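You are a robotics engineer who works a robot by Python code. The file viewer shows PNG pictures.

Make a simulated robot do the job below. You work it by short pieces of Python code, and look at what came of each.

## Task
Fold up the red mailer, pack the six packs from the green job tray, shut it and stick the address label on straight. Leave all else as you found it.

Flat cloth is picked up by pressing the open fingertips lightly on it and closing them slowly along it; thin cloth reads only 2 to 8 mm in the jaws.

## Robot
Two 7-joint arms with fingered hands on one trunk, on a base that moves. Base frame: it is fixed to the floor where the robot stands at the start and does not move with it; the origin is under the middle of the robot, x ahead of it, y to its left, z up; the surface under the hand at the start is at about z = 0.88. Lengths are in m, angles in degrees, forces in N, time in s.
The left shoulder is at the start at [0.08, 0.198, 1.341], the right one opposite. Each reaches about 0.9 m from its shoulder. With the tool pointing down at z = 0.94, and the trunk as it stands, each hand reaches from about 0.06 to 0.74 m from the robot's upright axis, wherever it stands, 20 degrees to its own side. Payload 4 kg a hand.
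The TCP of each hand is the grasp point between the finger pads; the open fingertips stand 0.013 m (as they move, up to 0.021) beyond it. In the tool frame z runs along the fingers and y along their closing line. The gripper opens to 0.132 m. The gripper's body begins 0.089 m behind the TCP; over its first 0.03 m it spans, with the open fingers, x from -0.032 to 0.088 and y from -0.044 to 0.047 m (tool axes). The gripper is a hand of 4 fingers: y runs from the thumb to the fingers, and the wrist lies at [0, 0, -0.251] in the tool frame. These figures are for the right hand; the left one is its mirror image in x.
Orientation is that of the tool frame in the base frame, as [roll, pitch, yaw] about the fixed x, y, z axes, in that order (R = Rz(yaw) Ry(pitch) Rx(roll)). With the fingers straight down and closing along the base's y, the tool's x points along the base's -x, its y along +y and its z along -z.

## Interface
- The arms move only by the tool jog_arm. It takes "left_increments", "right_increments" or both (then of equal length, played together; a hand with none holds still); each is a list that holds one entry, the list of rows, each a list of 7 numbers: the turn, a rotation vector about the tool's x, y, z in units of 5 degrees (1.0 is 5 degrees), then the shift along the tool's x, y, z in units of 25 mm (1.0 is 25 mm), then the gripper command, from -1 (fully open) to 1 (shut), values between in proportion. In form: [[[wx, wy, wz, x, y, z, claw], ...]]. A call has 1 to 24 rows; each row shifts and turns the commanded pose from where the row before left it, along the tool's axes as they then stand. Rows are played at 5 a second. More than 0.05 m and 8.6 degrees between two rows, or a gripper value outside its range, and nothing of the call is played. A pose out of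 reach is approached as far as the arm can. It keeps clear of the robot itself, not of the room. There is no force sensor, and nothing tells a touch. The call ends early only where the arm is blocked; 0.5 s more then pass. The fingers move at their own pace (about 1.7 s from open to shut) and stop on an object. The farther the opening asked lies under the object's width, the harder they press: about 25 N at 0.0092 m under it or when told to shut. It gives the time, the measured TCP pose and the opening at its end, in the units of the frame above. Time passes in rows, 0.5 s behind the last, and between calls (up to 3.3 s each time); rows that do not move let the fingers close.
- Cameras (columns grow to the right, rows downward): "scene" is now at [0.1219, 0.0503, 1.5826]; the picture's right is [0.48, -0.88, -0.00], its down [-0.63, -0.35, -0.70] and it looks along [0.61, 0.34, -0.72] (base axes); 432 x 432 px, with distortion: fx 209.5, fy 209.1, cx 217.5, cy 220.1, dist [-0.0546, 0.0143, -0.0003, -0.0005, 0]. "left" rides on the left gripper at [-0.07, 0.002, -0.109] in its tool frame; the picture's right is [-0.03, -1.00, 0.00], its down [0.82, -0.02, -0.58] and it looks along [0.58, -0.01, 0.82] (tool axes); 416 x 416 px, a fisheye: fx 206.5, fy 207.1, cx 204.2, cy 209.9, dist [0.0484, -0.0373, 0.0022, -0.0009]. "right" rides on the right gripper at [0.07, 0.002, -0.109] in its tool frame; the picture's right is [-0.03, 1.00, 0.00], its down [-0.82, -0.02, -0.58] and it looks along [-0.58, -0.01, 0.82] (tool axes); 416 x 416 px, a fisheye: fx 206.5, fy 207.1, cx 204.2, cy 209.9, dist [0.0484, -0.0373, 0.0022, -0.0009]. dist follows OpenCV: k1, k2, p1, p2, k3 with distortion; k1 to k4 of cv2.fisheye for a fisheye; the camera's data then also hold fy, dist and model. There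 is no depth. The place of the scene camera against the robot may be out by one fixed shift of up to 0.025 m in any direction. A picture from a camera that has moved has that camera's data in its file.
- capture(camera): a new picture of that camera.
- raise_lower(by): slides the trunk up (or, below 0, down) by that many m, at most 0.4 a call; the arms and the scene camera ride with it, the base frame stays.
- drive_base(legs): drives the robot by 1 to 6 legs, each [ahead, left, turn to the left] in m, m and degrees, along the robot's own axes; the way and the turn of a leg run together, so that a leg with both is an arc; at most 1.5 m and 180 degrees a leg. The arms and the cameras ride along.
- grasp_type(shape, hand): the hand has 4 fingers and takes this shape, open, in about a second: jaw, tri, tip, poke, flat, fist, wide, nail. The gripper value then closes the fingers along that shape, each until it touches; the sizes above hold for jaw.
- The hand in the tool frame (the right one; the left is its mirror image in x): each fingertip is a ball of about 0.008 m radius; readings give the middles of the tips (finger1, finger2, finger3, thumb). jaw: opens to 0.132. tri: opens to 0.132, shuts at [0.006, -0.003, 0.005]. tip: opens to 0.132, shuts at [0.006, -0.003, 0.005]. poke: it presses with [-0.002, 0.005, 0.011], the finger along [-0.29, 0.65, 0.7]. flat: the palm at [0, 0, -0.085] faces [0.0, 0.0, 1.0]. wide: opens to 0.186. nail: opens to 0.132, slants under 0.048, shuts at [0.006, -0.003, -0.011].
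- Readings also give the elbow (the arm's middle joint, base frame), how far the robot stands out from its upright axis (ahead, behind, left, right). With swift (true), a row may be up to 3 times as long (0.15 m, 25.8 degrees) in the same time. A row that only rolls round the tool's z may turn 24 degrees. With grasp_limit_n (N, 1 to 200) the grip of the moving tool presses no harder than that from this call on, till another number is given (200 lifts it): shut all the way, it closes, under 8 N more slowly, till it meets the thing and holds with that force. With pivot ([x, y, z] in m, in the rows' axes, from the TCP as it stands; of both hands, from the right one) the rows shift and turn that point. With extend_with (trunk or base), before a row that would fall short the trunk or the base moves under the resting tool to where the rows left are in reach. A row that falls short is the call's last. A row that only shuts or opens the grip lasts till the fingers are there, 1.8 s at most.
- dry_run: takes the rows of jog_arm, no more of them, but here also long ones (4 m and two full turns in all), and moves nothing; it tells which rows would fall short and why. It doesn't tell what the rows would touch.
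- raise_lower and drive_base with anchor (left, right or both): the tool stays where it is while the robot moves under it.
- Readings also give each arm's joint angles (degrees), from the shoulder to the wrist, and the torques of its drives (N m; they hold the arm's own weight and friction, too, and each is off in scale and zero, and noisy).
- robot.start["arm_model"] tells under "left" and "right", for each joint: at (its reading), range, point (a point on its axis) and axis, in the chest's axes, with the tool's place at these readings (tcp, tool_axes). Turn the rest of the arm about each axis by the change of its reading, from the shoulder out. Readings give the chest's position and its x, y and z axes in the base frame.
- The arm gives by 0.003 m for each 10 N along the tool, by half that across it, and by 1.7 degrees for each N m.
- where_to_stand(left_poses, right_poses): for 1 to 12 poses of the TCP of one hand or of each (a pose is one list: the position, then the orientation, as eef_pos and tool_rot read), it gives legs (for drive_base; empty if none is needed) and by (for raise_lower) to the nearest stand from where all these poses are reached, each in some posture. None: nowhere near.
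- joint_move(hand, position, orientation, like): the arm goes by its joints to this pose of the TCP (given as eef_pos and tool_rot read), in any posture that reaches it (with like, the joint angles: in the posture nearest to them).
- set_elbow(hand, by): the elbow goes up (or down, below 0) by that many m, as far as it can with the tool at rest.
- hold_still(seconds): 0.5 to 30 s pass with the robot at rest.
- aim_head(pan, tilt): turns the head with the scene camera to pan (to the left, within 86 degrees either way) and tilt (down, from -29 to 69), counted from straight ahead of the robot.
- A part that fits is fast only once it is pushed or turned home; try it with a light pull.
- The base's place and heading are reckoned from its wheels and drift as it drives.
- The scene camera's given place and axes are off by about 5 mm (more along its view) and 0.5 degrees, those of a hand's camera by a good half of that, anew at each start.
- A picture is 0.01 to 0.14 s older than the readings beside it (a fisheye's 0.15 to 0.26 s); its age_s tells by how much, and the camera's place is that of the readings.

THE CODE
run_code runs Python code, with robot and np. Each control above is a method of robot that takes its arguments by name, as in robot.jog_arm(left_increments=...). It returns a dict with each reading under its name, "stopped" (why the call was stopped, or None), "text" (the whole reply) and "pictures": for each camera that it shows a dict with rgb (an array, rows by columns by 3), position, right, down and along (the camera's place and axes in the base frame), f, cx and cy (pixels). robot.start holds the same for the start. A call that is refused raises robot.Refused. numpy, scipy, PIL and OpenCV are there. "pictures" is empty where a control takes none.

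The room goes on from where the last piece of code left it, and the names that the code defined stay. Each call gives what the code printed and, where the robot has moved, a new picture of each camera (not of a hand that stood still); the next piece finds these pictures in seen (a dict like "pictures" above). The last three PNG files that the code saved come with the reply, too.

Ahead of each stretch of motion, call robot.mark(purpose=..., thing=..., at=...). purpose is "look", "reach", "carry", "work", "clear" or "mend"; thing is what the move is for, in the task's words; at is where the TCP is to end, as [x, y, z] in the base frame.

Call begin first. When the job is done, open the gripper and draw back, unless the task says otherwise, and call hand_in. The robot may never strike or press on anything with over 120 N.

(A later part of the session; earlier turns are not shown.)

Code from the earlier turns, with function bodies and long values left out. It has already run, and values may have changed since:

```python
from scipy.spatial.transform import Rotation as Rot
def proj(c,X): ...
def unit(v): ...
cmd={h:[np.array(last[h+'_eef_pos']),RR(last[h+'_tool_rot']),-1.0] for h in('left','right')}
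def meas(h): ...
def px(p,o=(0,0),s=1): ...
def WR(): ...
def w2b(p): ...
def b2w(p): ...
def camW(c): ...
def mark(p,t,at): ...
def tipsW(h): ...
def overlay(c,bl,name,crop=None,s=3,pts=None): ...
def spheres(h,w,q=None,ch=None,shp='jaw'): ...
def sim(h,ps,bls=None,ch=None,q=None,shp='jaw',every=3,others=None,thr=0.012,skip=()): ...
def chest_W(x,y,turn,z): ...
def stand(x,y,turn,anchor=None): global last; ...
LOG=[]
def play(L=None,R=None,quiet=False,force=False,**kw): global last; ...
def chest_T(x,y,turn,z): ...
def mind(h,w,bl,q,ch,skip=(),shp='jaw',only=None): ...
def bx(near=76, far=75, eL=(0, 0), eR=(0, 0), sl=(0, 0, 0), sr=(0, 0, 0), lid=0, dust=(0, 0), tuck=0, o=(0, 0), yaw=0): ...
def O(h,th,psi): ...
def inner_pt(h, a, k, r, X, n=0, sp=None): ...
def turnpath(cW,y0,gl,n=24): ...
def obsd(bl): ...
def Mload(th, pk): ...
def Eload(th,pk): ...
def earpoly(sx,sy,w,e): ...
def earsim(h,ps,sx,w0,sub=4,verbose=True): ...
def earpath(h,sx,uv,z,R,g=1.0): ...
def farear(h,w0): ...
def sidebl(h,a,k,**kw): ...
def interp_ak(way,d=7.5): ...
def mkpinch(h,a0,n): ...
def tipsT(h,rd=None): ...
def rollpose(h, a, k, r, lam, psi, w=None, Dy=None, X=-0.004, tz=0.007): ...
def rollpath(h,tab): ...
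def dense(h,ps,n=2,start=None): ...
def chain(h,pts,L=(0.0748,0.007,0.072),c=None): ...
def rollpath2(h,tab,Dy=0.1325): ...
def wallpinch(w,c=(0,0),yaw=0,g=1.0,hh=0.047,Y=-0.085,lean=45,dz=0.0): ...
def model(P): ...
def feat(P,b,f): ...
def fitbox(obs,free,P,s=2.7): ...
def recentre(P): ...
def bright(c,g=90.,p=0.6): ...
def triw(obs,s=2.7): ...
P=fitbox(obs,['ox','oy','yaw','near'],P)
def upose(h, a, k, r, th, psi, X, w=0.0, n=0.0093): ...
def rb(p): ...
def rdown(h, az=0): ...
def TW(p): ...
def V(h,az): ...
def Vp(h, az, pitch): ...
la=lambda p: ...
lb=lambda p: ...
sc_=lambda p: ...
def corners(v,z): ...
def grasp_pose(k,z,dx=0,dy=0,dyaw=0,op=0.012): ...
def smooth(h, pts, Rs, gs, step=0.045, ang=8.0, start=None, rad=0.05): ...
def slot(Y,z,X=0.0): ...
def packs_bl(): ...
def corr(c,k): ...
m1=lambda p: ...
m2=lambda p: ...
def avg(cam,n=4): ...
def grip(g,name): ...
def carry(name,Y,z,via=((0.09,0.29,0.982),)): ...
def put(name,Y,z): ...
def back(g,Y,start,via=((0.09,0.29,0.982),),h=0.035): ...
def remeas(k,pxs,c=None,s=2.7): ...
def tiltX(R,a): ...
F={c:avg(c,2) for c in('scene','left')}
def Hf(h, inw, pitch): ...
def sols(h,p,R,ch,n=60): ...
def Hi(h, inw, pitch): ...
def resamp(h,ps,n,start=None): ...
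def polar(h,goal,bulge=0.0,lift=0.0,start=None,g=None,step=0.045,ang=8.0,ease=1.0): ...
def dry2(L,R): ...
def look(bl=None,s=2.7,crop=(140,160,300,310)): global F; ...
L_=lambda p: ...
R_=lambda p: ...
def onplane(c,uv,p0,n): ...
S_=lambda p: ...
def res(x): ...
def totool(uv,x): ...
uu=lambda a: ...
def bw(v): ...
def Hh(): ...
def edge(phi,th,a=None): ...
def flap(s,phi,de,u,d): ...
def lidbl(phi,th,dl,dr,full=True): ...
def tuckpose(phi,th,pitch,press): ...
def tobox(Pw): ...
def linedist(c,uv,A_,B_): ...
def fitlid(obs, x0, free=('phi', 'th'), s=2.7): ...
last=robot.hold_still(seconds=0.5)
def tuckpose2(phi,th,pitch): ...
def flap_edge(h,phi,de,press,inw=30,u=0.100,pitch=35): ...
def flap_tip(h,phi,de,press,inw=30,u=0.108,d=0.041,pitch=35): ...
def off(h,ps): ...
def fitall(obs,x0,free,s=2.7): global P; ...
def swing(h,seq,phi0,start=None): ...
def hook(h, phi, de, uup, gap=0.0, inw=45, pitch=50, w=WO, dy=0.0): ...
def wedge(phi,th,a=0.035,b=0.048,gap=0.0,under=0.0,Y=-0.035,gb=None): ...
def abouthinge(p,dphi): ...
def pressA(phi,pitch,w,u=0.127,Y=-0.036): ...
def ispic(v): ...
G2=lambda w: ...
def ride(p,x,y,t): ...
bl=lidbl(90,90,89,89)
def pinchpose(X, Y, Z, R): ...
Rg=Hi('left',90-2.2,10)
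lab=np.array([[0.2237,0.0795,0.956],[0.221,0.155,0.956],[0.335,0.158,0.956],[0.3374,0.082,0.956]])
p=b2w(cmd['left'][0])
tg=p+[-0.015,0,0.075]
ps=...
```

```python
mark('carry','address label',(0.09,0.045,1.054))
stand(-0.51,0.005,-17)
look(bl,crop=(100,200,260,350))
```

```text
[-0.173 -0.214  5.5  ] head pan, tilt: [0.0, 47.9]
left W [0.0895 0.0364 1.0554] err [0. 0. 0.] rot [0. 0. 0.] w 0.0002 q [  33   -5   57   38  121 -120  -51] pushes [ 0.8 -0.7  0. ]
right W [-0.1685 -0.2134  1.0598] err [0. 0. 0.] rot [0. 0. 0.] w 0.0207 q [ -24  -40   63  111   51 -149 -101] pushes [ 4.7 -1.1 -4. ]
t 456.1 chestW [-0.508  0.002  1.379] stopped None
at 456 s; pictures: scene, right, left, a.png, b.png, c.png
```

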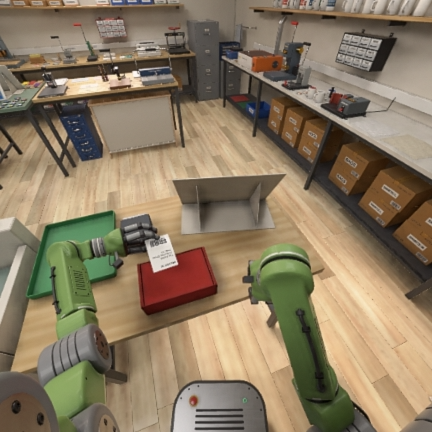

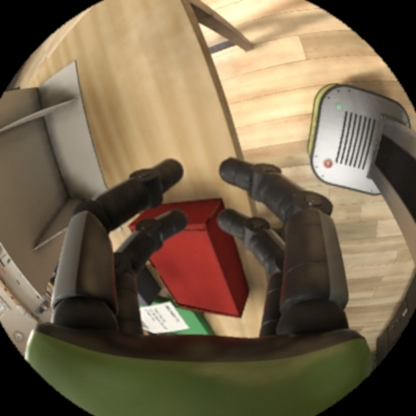

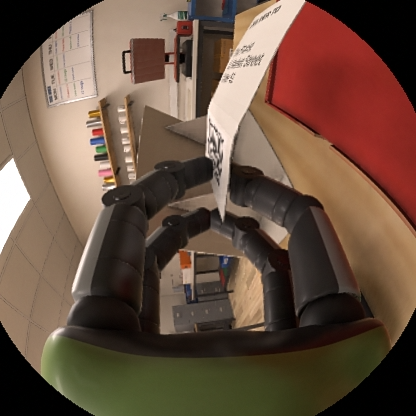

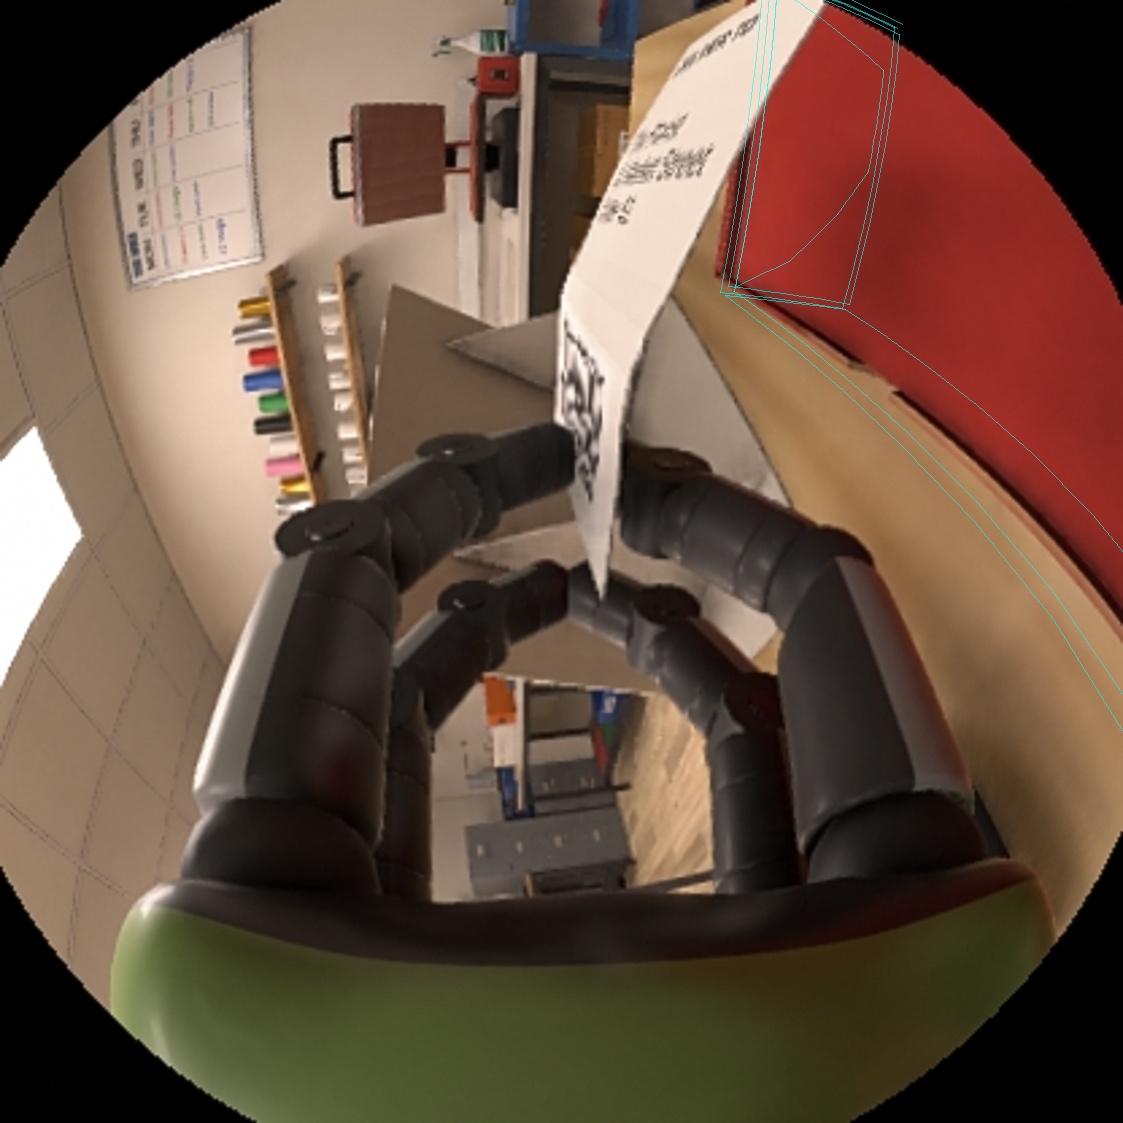

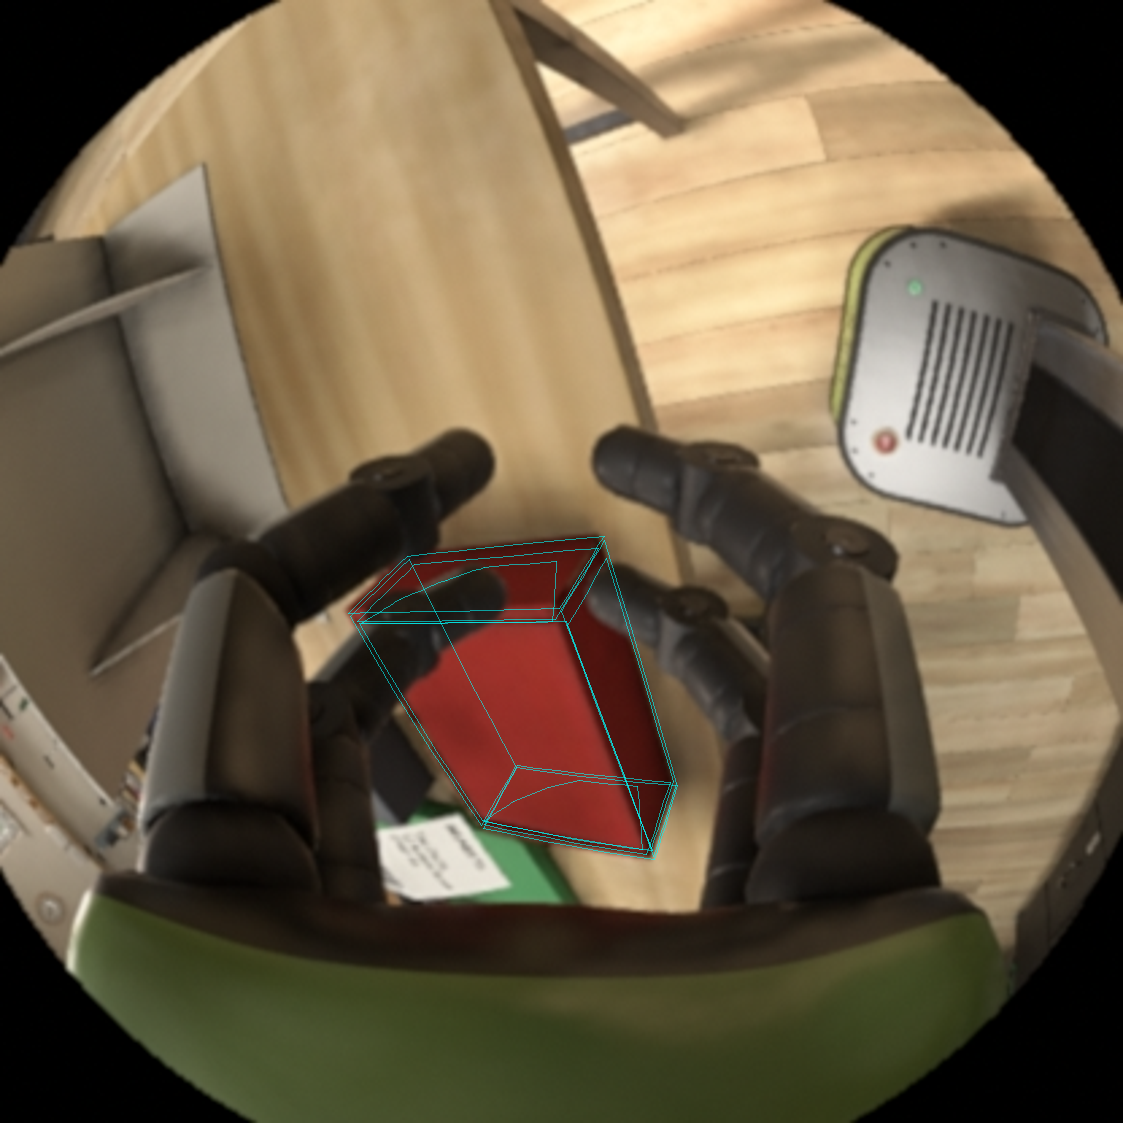

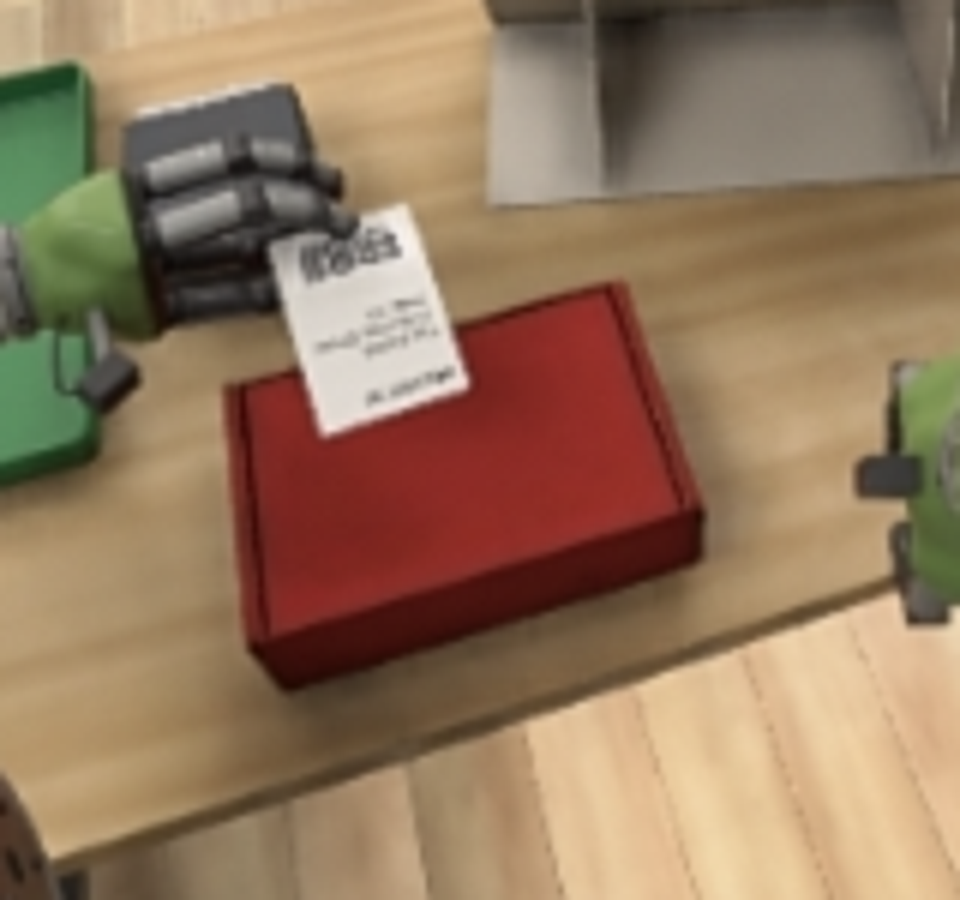

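```python
F={c:avg(c,4) for c in('scene','left','right')}; Fhov=dict(F)
overlay(F['scene'],None,'a.png',(130,225,225,320),12)
overlay(F['right'],None,'b.png',(120,190,260,340),8)
overlay(F['left'],None,'c.png',(180,0,340,240),5)
```

```text
at 456 s; pictures: a.png, b.png, c.png
```

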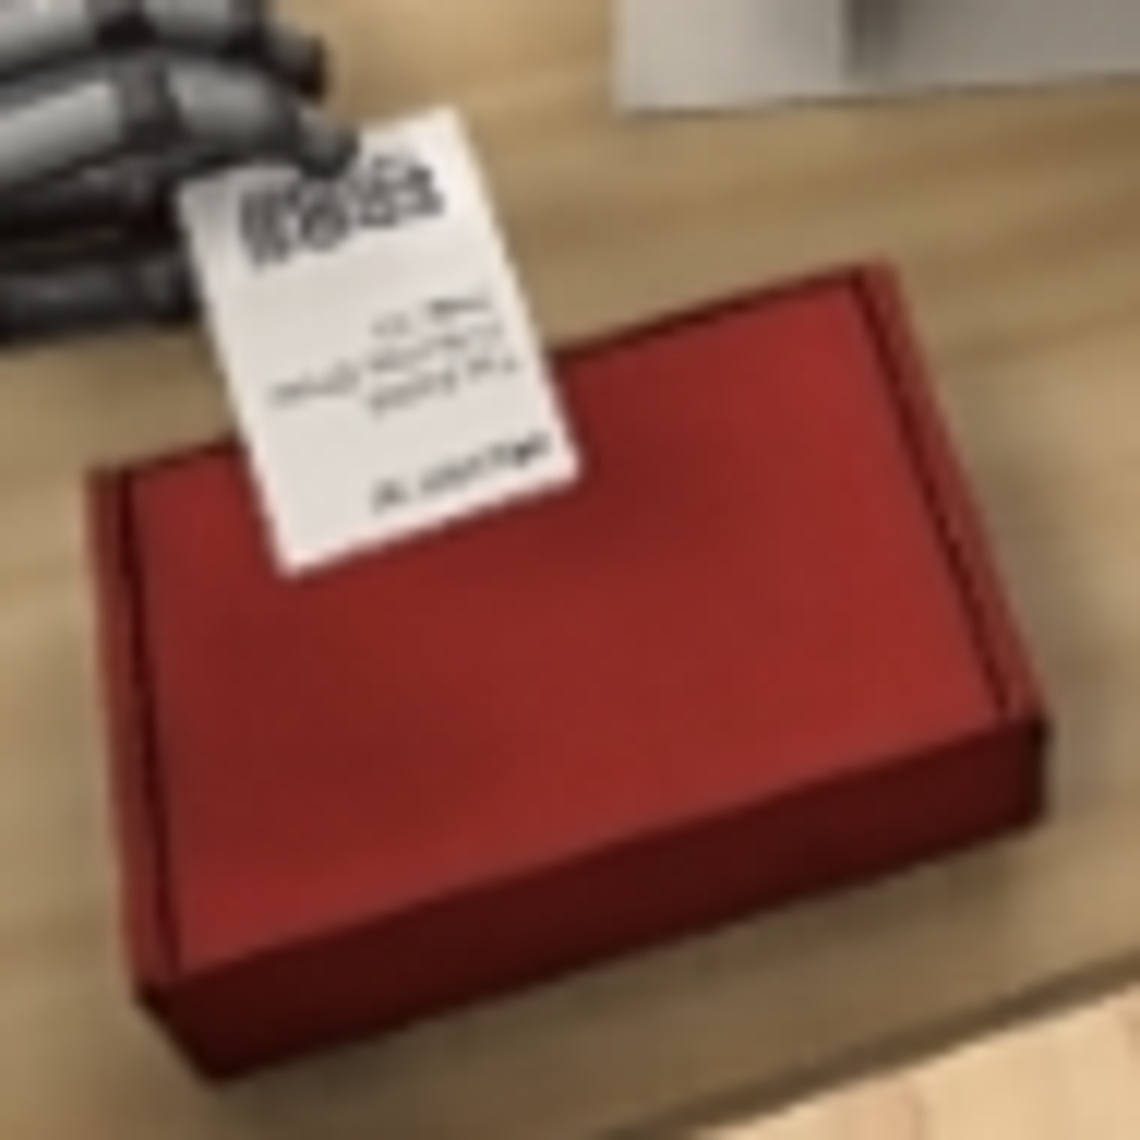

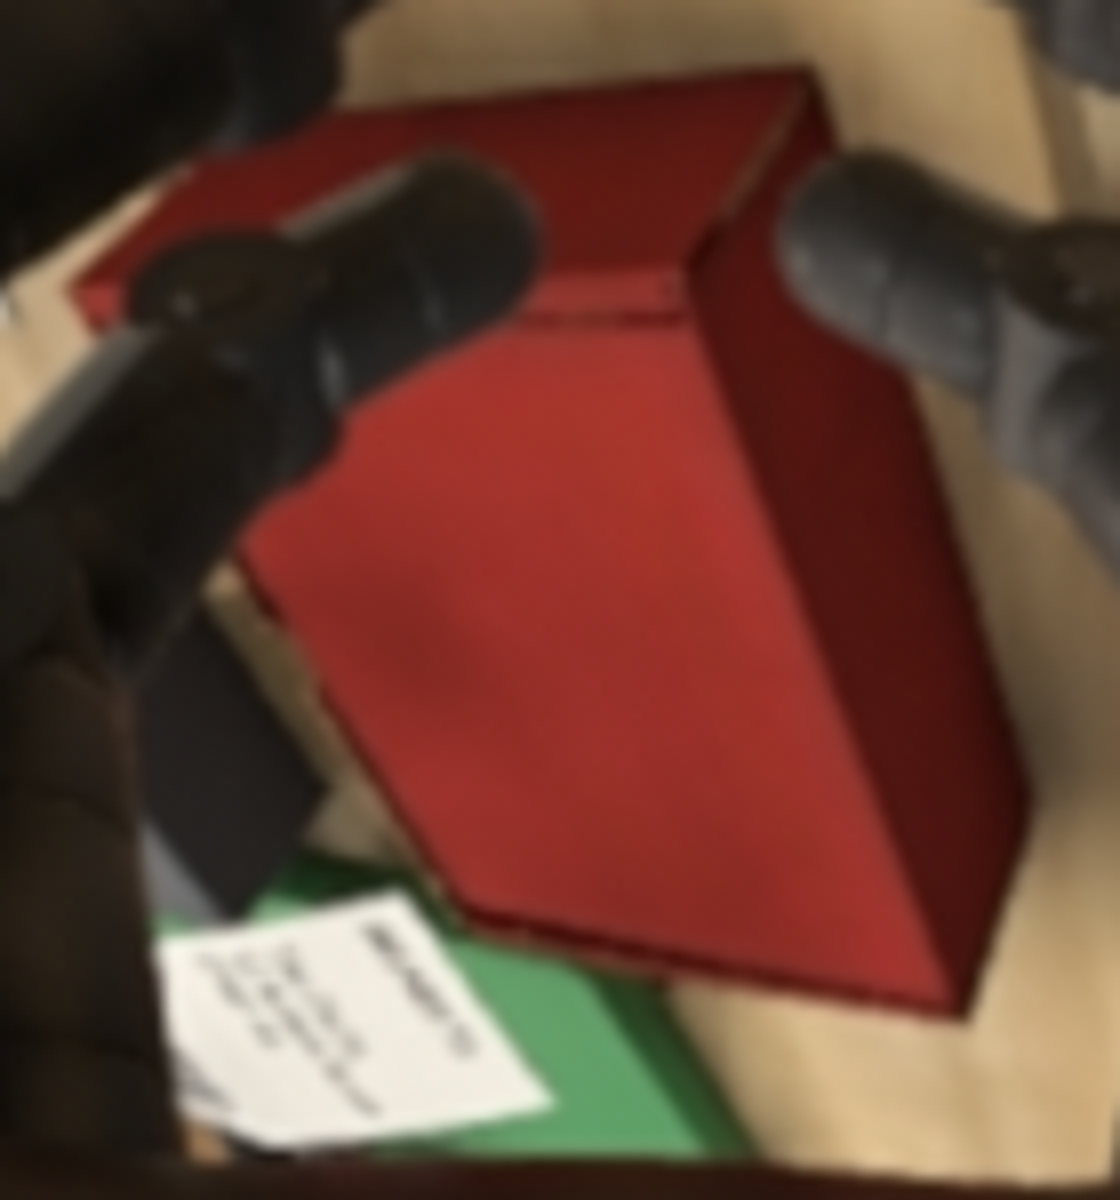

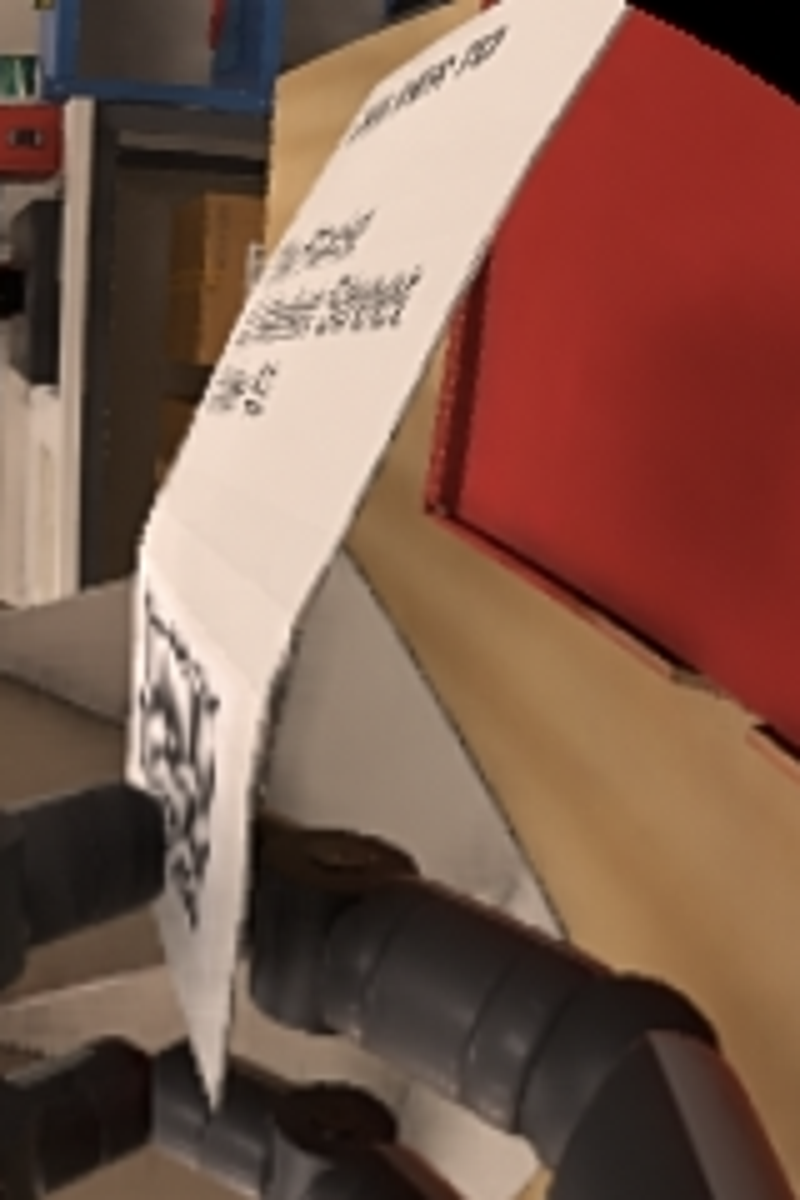

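```python
from scipy.optimize import least_squares
def labpts(x):
    # x: pinch-side end centre (3), rotvec (3), hinge angle, tab length, total length, width
    R=Rot.from_rotvec(x[3:6]); th,a,Lt,w=x[6:10]; b=Lt-a
    loc={'BL':(0,-w/2,0),'BR':(0,w/2,0),'HL':(-a,-w/2,0),'HR':(-a,w/2,0),'TL':(-a-b*np.cos(th),-w/2,-b*np.sin(th)),'TR':(-a-b*np.cos(th),w/2,-b*np.sin(th))}
    return {k:x[:3]+R.apply(v) for k,v in loc.items()}
def boxpts(b):
    ox,oy,yw,hx,hy,zt_=b; R=Rot.from_euler('z',yw); d={}
    for n1,s1 in(('+',1),('-',-1)):
        for n2,s2 in(('+',1),('-',-1)):
            d['t'+n1+n2]=np.r_[ox,oy,0]+R.apply([s1*hx,s2*hy,zt_]); d['b'+n1+n2]=np.r_[ox,oy,0]+R.apply([s1*hx,s2*hy,0.8788])
    return d
def camfix(c,d):
    c=dict(c); R=Rot.from_rotvec(d[:3]); c['position']=c['position']+d[3:6]
    for k in('right','down','along'): c[k]=R.apply(c[k])
    return c
def jointfit(Fs,obs,x0,show=True,pinch=None):
    cams={k:camW(Fs[k]) for k in obs}; ks=list(obs)
    b0=np.array([-0.0125,0.004,0,0.083,0.1245,0.953])
    def res(v):
        Lq=labpts(v[:10]); Bq=boxpts(v[10:16]); Q={**Lq,**Bq}; r=[]
        if pinch: Q.update(pinch[1])
        for i,k in enumerate(ks):
            d=v[16+6*i:22+6*i]; c=camfix(cams[k],d)
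            for n,uv,sg in obs[k]:
                if isinstance(n,tuple):
                    U=proj(c,Q[n[0]]+(Q[n[1]]-Q[n[0]])*np.linspace(-0.1,1.1,200)[:,None]); j=np.argmin(np.linalg.norm(U-uv,axis=1)); j=min(max(j,1),198); t=unit(U[j+1]-U[j-1]); e=uv-U[j]; r.append((e[0]*t[1]-e[1]*t[0])/sg)
                else: r+=list((proj(c,Q[n][None])[0]-uv)/sg)
            r+=list(d[:3]/np.radians(0.6))+list(d[3:]/(0.012 if k=='scene' else 0.003))
        r+=[(v[7]-0.036)/0.006,(v[8]-0.113)/0.001,(v[9]-0.076)/0.0007]+list((v[13:16]-b0[3:])/0.001)
        if pinch:
            l=Rot.from_rotvec(v[3:6]).inv().apply(pinch[0]-v[:3]); r+=[l[2]/0.001,(l[0]+0.0105)/0.003,l[1]/0.003]
        return np.array(r)
    s=least_squares(res,np.r_[x0,b0,np.zeros(6*len(ks))],x_scale=0.01); v=s.x
    cov=np.linalg.inv(s.jac.T@s.jac)
    if show:
        Lq=labpts(v[:10]); print('cost',round(s.cost,1),len(s.fun))
        for k,p in Lq.items(): print(k,np.round(p,4))
        ax=unit(Lq['TR']-Lq['TL']); print('label axis yaw',round(np.degrees(np.arctan2(-ax[0],ax[1])),2),'roll',round(np.degrees(np.arcsin(ax[2])),2),'hinge',round(np.degrees(v[6]),1),np.round(v[7:10],4),'sd rot',np.round(np.degrees(np.sqrt(np.diag(cov))[3:7]),2))
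        print('box',np.round(v[10:12],4),round(np.degrees(v[12]),2),np.round(v[13:16],4))
        for i,k in enumerate(ks): print(k,np.round(np.degrees(v[16+6*i:19+6*i]),2),np.round(v[19+6*i:22+6*i],4))
        print(np.round(s.fun,1))
    return v
S_=lambda p:px(p,(130,225),12); R_=lambda p:px(p,(120,190),8); L_=lambda p:px(p,(180,0),5)
tw=tipsW('left'); pin=(tw[0]+tw[3])/2
obs={'scene':[('BL',S_((452,103)),.4),('BR',S_((178,185)),.6),('TR',S_((285,580)),.4),('TL',S_((582,477)),.4),('t+-',S_((890,258)),.6),('t--',S_((1047,708)),.6),('t-+',S_((133,985)),.6),('t++',S_((86,468)),.6),('b--',S_((1045,822)),.6),('b-+',S_((205,1083)),.6)],
'right':[('TL',R_((402,888)),.4),('TR',R_((557,1106)),.4),(('TR','HR'),R_((330,1140)),.5),(('TL','HL'),R_((165,943)),.5),('t+-',R_((67,288)),.7),('t--',R_((688,268)),.7),('b--',R_((812,68)),.7),('t-+',R_((968,1022)),.7),('b-+',R_((1033,800)),.7),('t++',R_((465,935)),.7)],
'left':[('BR',L_((215,1110)),1),('TL',L_((372,88)),1),('HL',L_((143,535)),3),('HR',L_((275,660)),3),(('HR','TR'),L_((627,10)),.6),(('HR','TR'),L_((400,420)),.6),(('TL','TR'),L_((490,10)),.6),(('HL','TL'),L_((250,300)),.6),(('BL','HL'),L_((130,750)),.7),(('BR','HR'),L_((243,900)),.7),('t+-',L_((425,510)),1),(('t+-','t++'),L_((790,775)),1),('pin',L_((165,845)),2)]}
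x0=np.r_[pin+[0.01,0,0],0.15,0,0.14,0.45,0.036,0.113,0.076]
v=jointfit(F,obs,x0,pinch=(pin,{'pin':pin})); print(np.round(pin,4))
print(np.round(WR().inv().apply(meas('left')[1].as_matrix().T),3))
```

```text
cost 17.4 84
BL [ 0.0844 -0.0064  1.0524]
BR [0.0748 0.0695 1.0578]
HL [ 0.0439 -0.0114  1.051 ]
HR [0.0343 0.0645 1.0564]
TL [-0.0227 -0.0177  1.0218]
TR [-0.0323  0.0582  1.0272]
label axis yaw 7.18 roll 4.03 hinge 21.7 [0.0408 0.1138 0.0767] sd rot [0.42 0.93 0.5  1.03]
box [-0.0148  0.0003] 0.2 [0.0809 0.1236 0.9528]
scene [ 0.17  0.41 -0.13] [ 0.0061 -0.     -0.0094]
right [-0.31  0.35  0.33] [-0.0017 -0.0023  0.0014]
left [ 0.88 -0.7  -0.13] [0.0027 0.001  0.0012]
[-0.   1.  -0.3  0.5  0.9 -1.5 -0.6 -0.9 -0.3 -0.4 -0.2  1.3 -0.2  0.9
  0.  -0.2  0.2  0.2  0.2 -0.   0.3  0.7 -0.2  0.5 -0.  -0.8 -0.   1.1
  0.5 -0.9 -0.3  0.5 -0.2  0.1 -0.7  0.2  0.6 -1.3 -0.3  0.2  0.2  1.2
 -0.  -0.3 -0.5  0.6  0.6 -0.6 -0.8  0.5 -0.  -0.  -0.2 -0.7 -0.  -0.9
 -0.3  0.2 -0.1 -0.   0.2  0.7 -0.3 -0.1  0.6 -0.   0.6 -0.2 -0.1  1.5
 -1.2 -0.2  0.9  0.3  0.4  0.8  0.8  1.  -2.1 -0.9 -0.2  0.1  0.7 -0.2]
[0.0714 0.0298 1.0549]
[[ 0.991  0.132  0.003]
 [ 0.019 -0.171  0.985]
 [ 0.131 -0.976 -0.172]]
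at 456 s; pictures: none, as the robot has not moved
```

```python
P['ox'],P['oy'],P['yaw']=-0.0148,0.0003,0.2; bl=lidbl(90,90,89,89)
def labelgoal(v,drop,edge,yaw):
    # left pose (W position, base rotation) that puts the far edge's middle at edge, level, with the pinch 'drop' above it
    Lq=labpts(v[:10]); e=(Lq['TL']+Lq['TR'])/2; ax=unit(Lq['TR']-Lq['TL']); tw=tipsW('left'); pin=(tw[0]+tw[3])/2
    u=pin-e; u=u-ax*(u@ax); Ln=np.linalg.norm(u); u=u/Ln; s=np.arcsin(drop/Ln) if drop is not None else np.arcsin(u[2])
    Rz=Rot.from_euler('z',yaw,degrees=True); u2=Rz.apply([np.cos(s),0,np.sin(s)]); a2=Rz.apply([0,1,0])
    D=Rot.from_matrix(np.c_[u2,a2,np.cross(u2,a2)]@np.c_[u,ax,np.cross(u,ax)].T)
    p,R=meas('left'); pw_=np.array(edge)+D.apply(b2w(p)-e)
    return pw_,WR()*D*WR().inv()*R,np.array(edge)+D.apply(pin-e),D
edge=np.array([-0.072,0.008,0.954])
for drop in(0.042,0.046,0.05):
    pl,Rl,pn,D=labelgoal(v,drop,edge,0.2)
    S,N=spheres('left',[w2b(pl),Rl,1.0]); Pw=b2w(S[:,:3]); low=Pw[:,2]-S[:,3]; over=(Pw[:,1]<0.125+S[:,3])
    i=np.argmin(np.where(over,low,9)); print(drop,np.round(pl,4),np.round(pn,4),np.round(np.degrees(D.as_rotvec()),1),N[i],round(low[i],4),np.round(Pw[i],3),'cam low',np.round(low[N=='cam'],3),np.round(WR().inv().apply(Rl.as_matrix().T),3)[2])
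```

```text
0.042 [0.0417 0.012  0.9985] [0.0231 0.0076 0.996 ] [-3.6 -7.  -7.2] mid 0.9531 [0.027 0.063 0.965] cam low [0.981 0.993] [ 0.023 -0.995 -0.101]
0.046 [0.0397 0.012  1.0033] [0.0212 0.0076 1.    ] [-3.4 -9.5 -7.3] mid 0.9573 [0.027 0.063 0.969] cam low [0.983 0.996] [ 0.028 -0.995 -0.1  ]
0.05 [0.0375 0.012  1.0081] [0.0191 0.0076 1.004 ] [ -3.3 -11.9  -7.4] mid 0.9616 [0.026 0.063 0.973] cam low [0.984 0.998] [ 0.032 -0.995 -0.099]
at 456 s; pictures: none, as the robot has not moved
```

```python
pl,Rl,pn,D=labelgoal(v,0.047,edge+[0,0,0.012],0.2)
Rr=Hf('right',0,70); pr=np.array([-0.078,-0.085,1.005])
Rps=smooth('right',[pr],[Rr],[1.0],step=0.03,ang=6)
Lps=smooth('left',[pl],[Rl],[None],step=0.0135,ang=4)
print(len(Lps),len(Rps))
n=max(len(Lps),len(Rps))
oth=[spheres('left',Lps[min(i,len(Lps)-1)])[0] for i in range(n)]
sim('right',Rps,bl,others=oth); sim('left',Lps,bl,skip=('disp',))
t=dry2(Lps+[Lps[-1]]*(n-len(Lps)),Rps+[Rps[-1]]*(n-len(Rps)))
```

```text
6 6
r 0 [-0.153 -0.192  1.051] [ -27  -36   61  107   50 -147 -102]   
r 3 [-0.108 -0.128  1.023] [ -35  -23   53   98   46 -140 -107]   
r 5 [-0.078 -0.085  1.005] [ -38  -14   48   91   43 -135 -113]   
l 0 [0.081 0.032 1.049] [  32   -5   56   37  122 -121  -53]   
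l 3 [0.056 0.02  1.029] [  32   -7   54   38  125 -124  -60]   
l 5 [0.039 0.012 1.016] [  31   -8   52   38  127 -125  -65]   
['every row is in reach', 'left fingertips at the last pose, as now bent (base frame): [[0.864, 0.433, 1.019], [0.83, 0.425, 1.024], [0.828, 0.424, 1.014], [0.864, 0.432, 1.008]]']
at 456 s; pictures: scene
```

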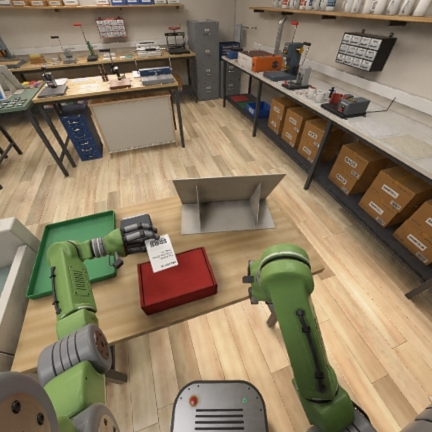

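```python
mark('carry','address label',pl)
play(Lps,Rps,force=True)
F={c:avg(c,4) for c in('scene','left','right')}; Fhov2=dict(F)
# predicted label
def movelab(v,pose0,pose1):
    D=WR().inv()*pose1[1]*pose0[1].inv()*WR(); x=v[:10].copy(); x[:3]=b2w(pose1[0])+D.apply(v[:3]-b2w(pose0[0])); x[3:6]=(D*Rot.from_rotvec(v[3:6])).as_rotvec(); return x
pose0=(np.array(LOG[-1]['left_eef_pos']),None)
xl=v[:10].copy(); Lq0=labpts(xl); e0=(Lq0['TL']+Lq0['TR'])/2
xl[:3]=edge+[0,0,0.012]+D.apply(xl[:3]-e0); xl[3:6]=(D*Rot.from_rotvec(xl[3:6])).as_rotvec()
Lq=labpts(xl); labl={'a':np.array([Lq[k] for k in('BL','BR','HR','HL')]),'b':np.array([Lq[k] for k in('HL','HR','TR','TL')])}
overlay(F['scene'],None,'a.png',(130,225,225,320),12)
overlay(F['right'],labl,'b.png',None,2.7)
overlay(F['left'],labl,'c.png',None,2.7)
print(np.round(tipsW('left'),4)); print(np.round(tipsW('right'),4))
```

```text
left W [0.0415 0.013  1.016 ] err [ 2.3  0.9 -0.4] rot [-0.   0.2 -0.2] w 0.0002 q [  31   -8   52   39  127 -126  -64] pushes [-0.3 -0.1  0.1]
right W [-0.0774 -0.0829  1.0038] err [ 0.6  2.1 -1.2] rot [-0.3 -0.1  0.2] w 0.0003 q [ -39  -16   49   91   42 -134 -113] pushes [ 1.3 -0.2 -1.5]
t 457.9 chestW [-0.505  0.005  1.378] stopped None
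[[0.0221 0.0078 1.0185]
 [0.0586 0.0089 1.023 ]
 [0.0606 0.0084 1.0134]
 [0.0238 0.0094 1.0068]]
[[-0.0818 -0.0999  0.9972]
 [-0.0788 -0.0649  0.9977]
 [-0.0708 -0.0648  1.0021]
 [-0.0727 -0.1012  1.0012]]
at 458 s; pictures: scene, right, left, a.png, b.png, c.png
```

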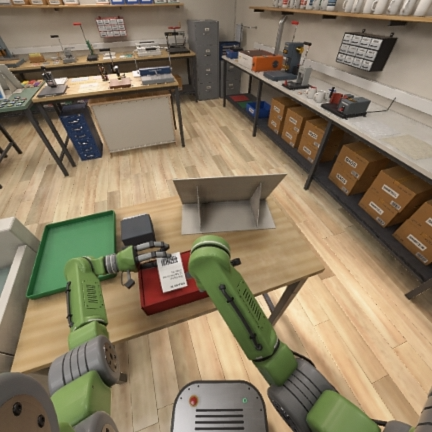

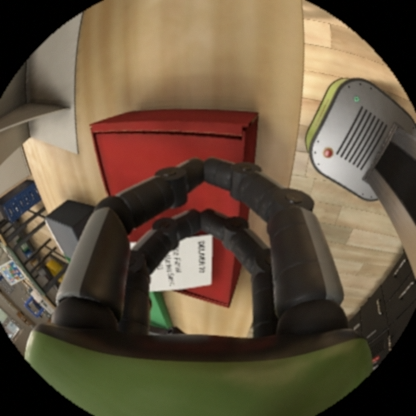

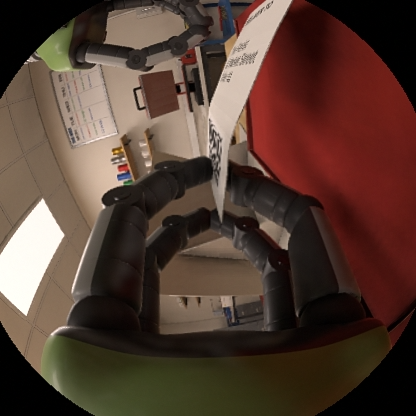

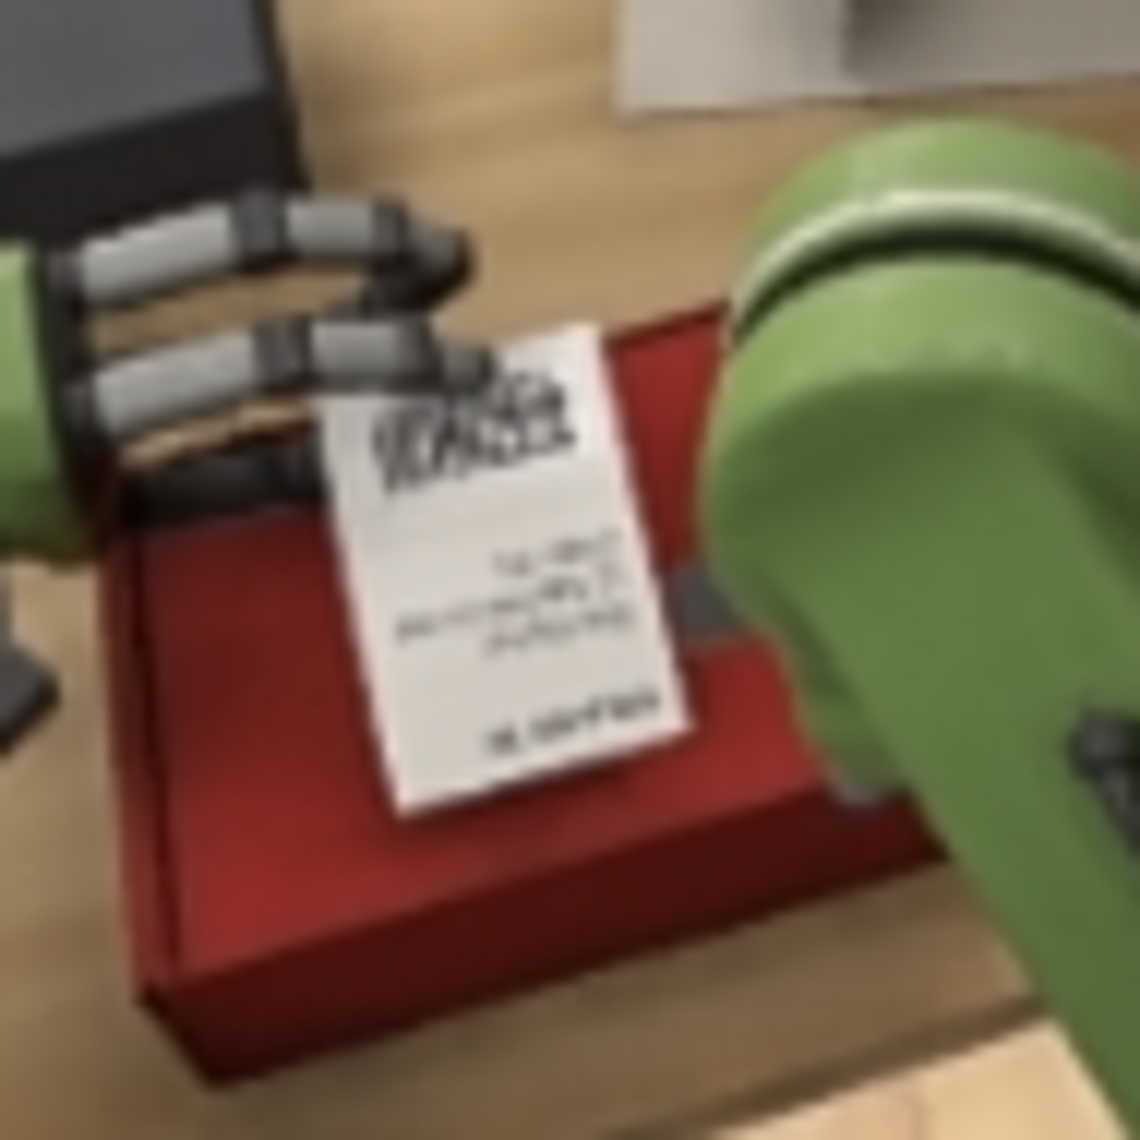

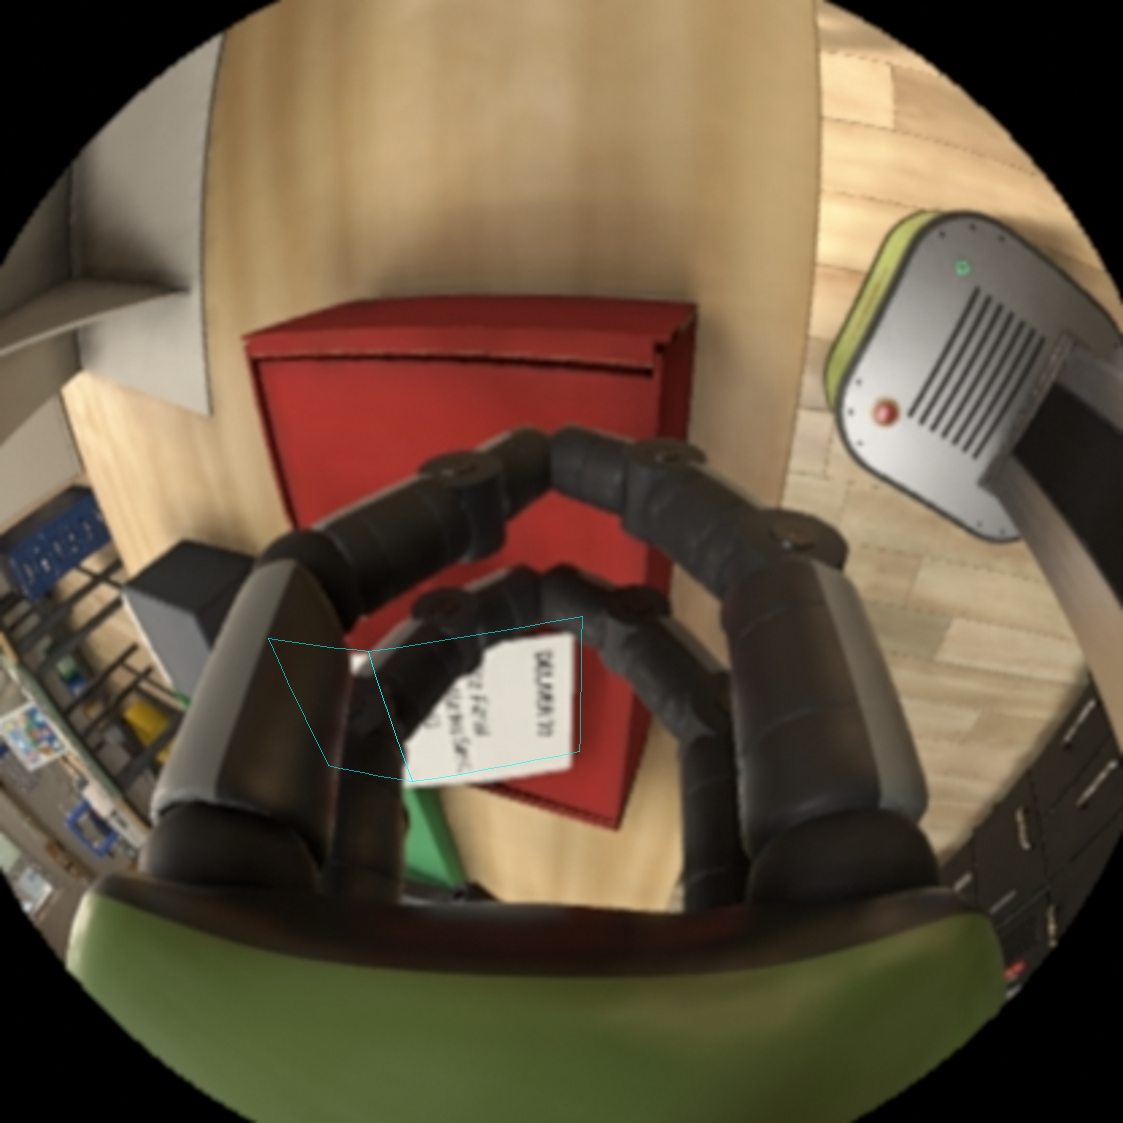

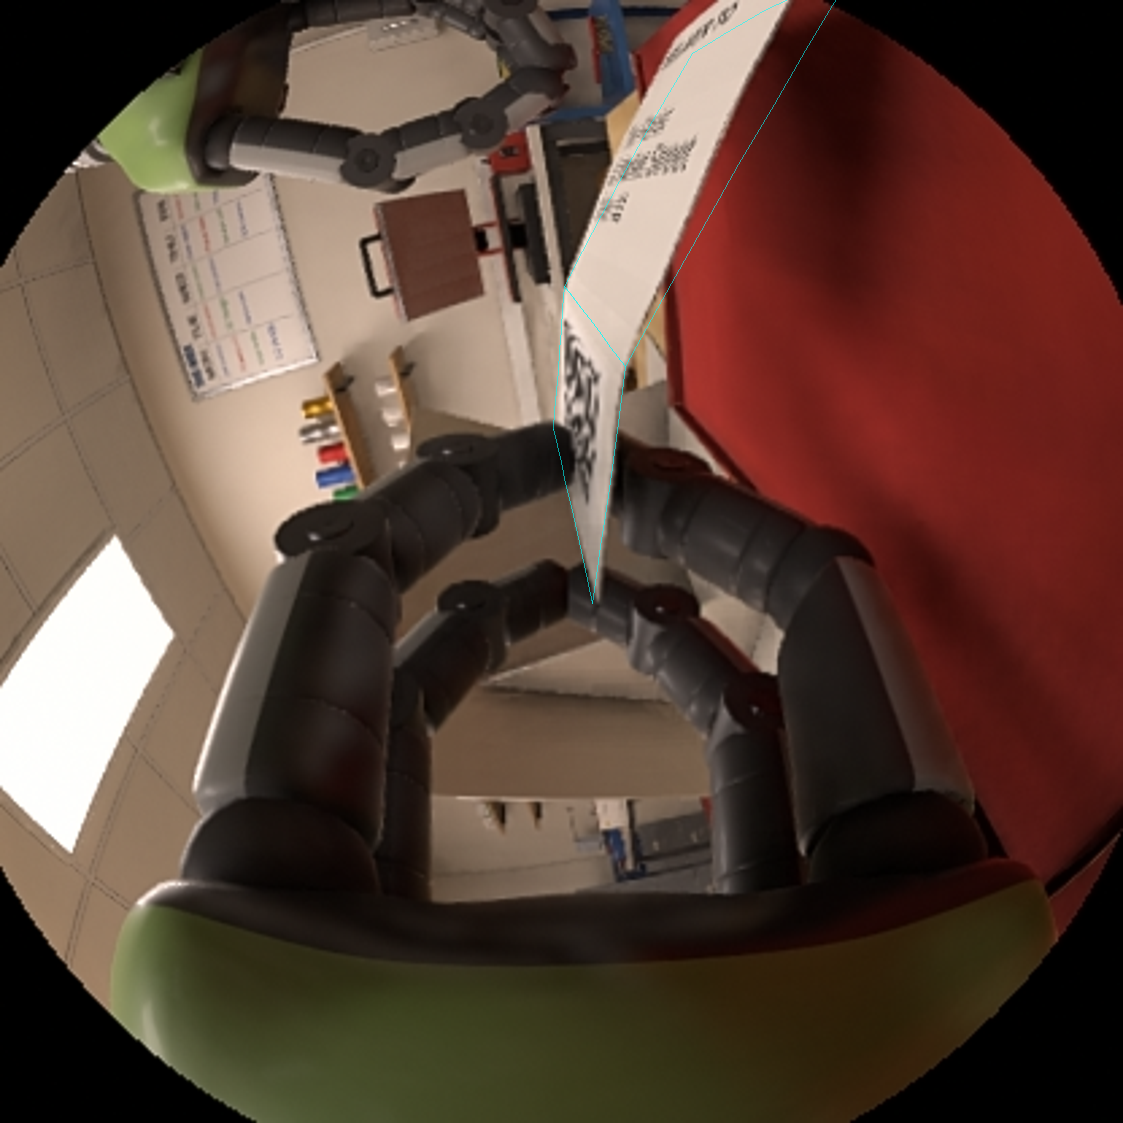

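```python
overlay(F['right'],None,'b.png',(80,95,270,320),5.5)
overlay(F['left'],None,'c.png',(180,0,340,240),5)
```

```text
at 458 s; pictures: b.png, c.png
```

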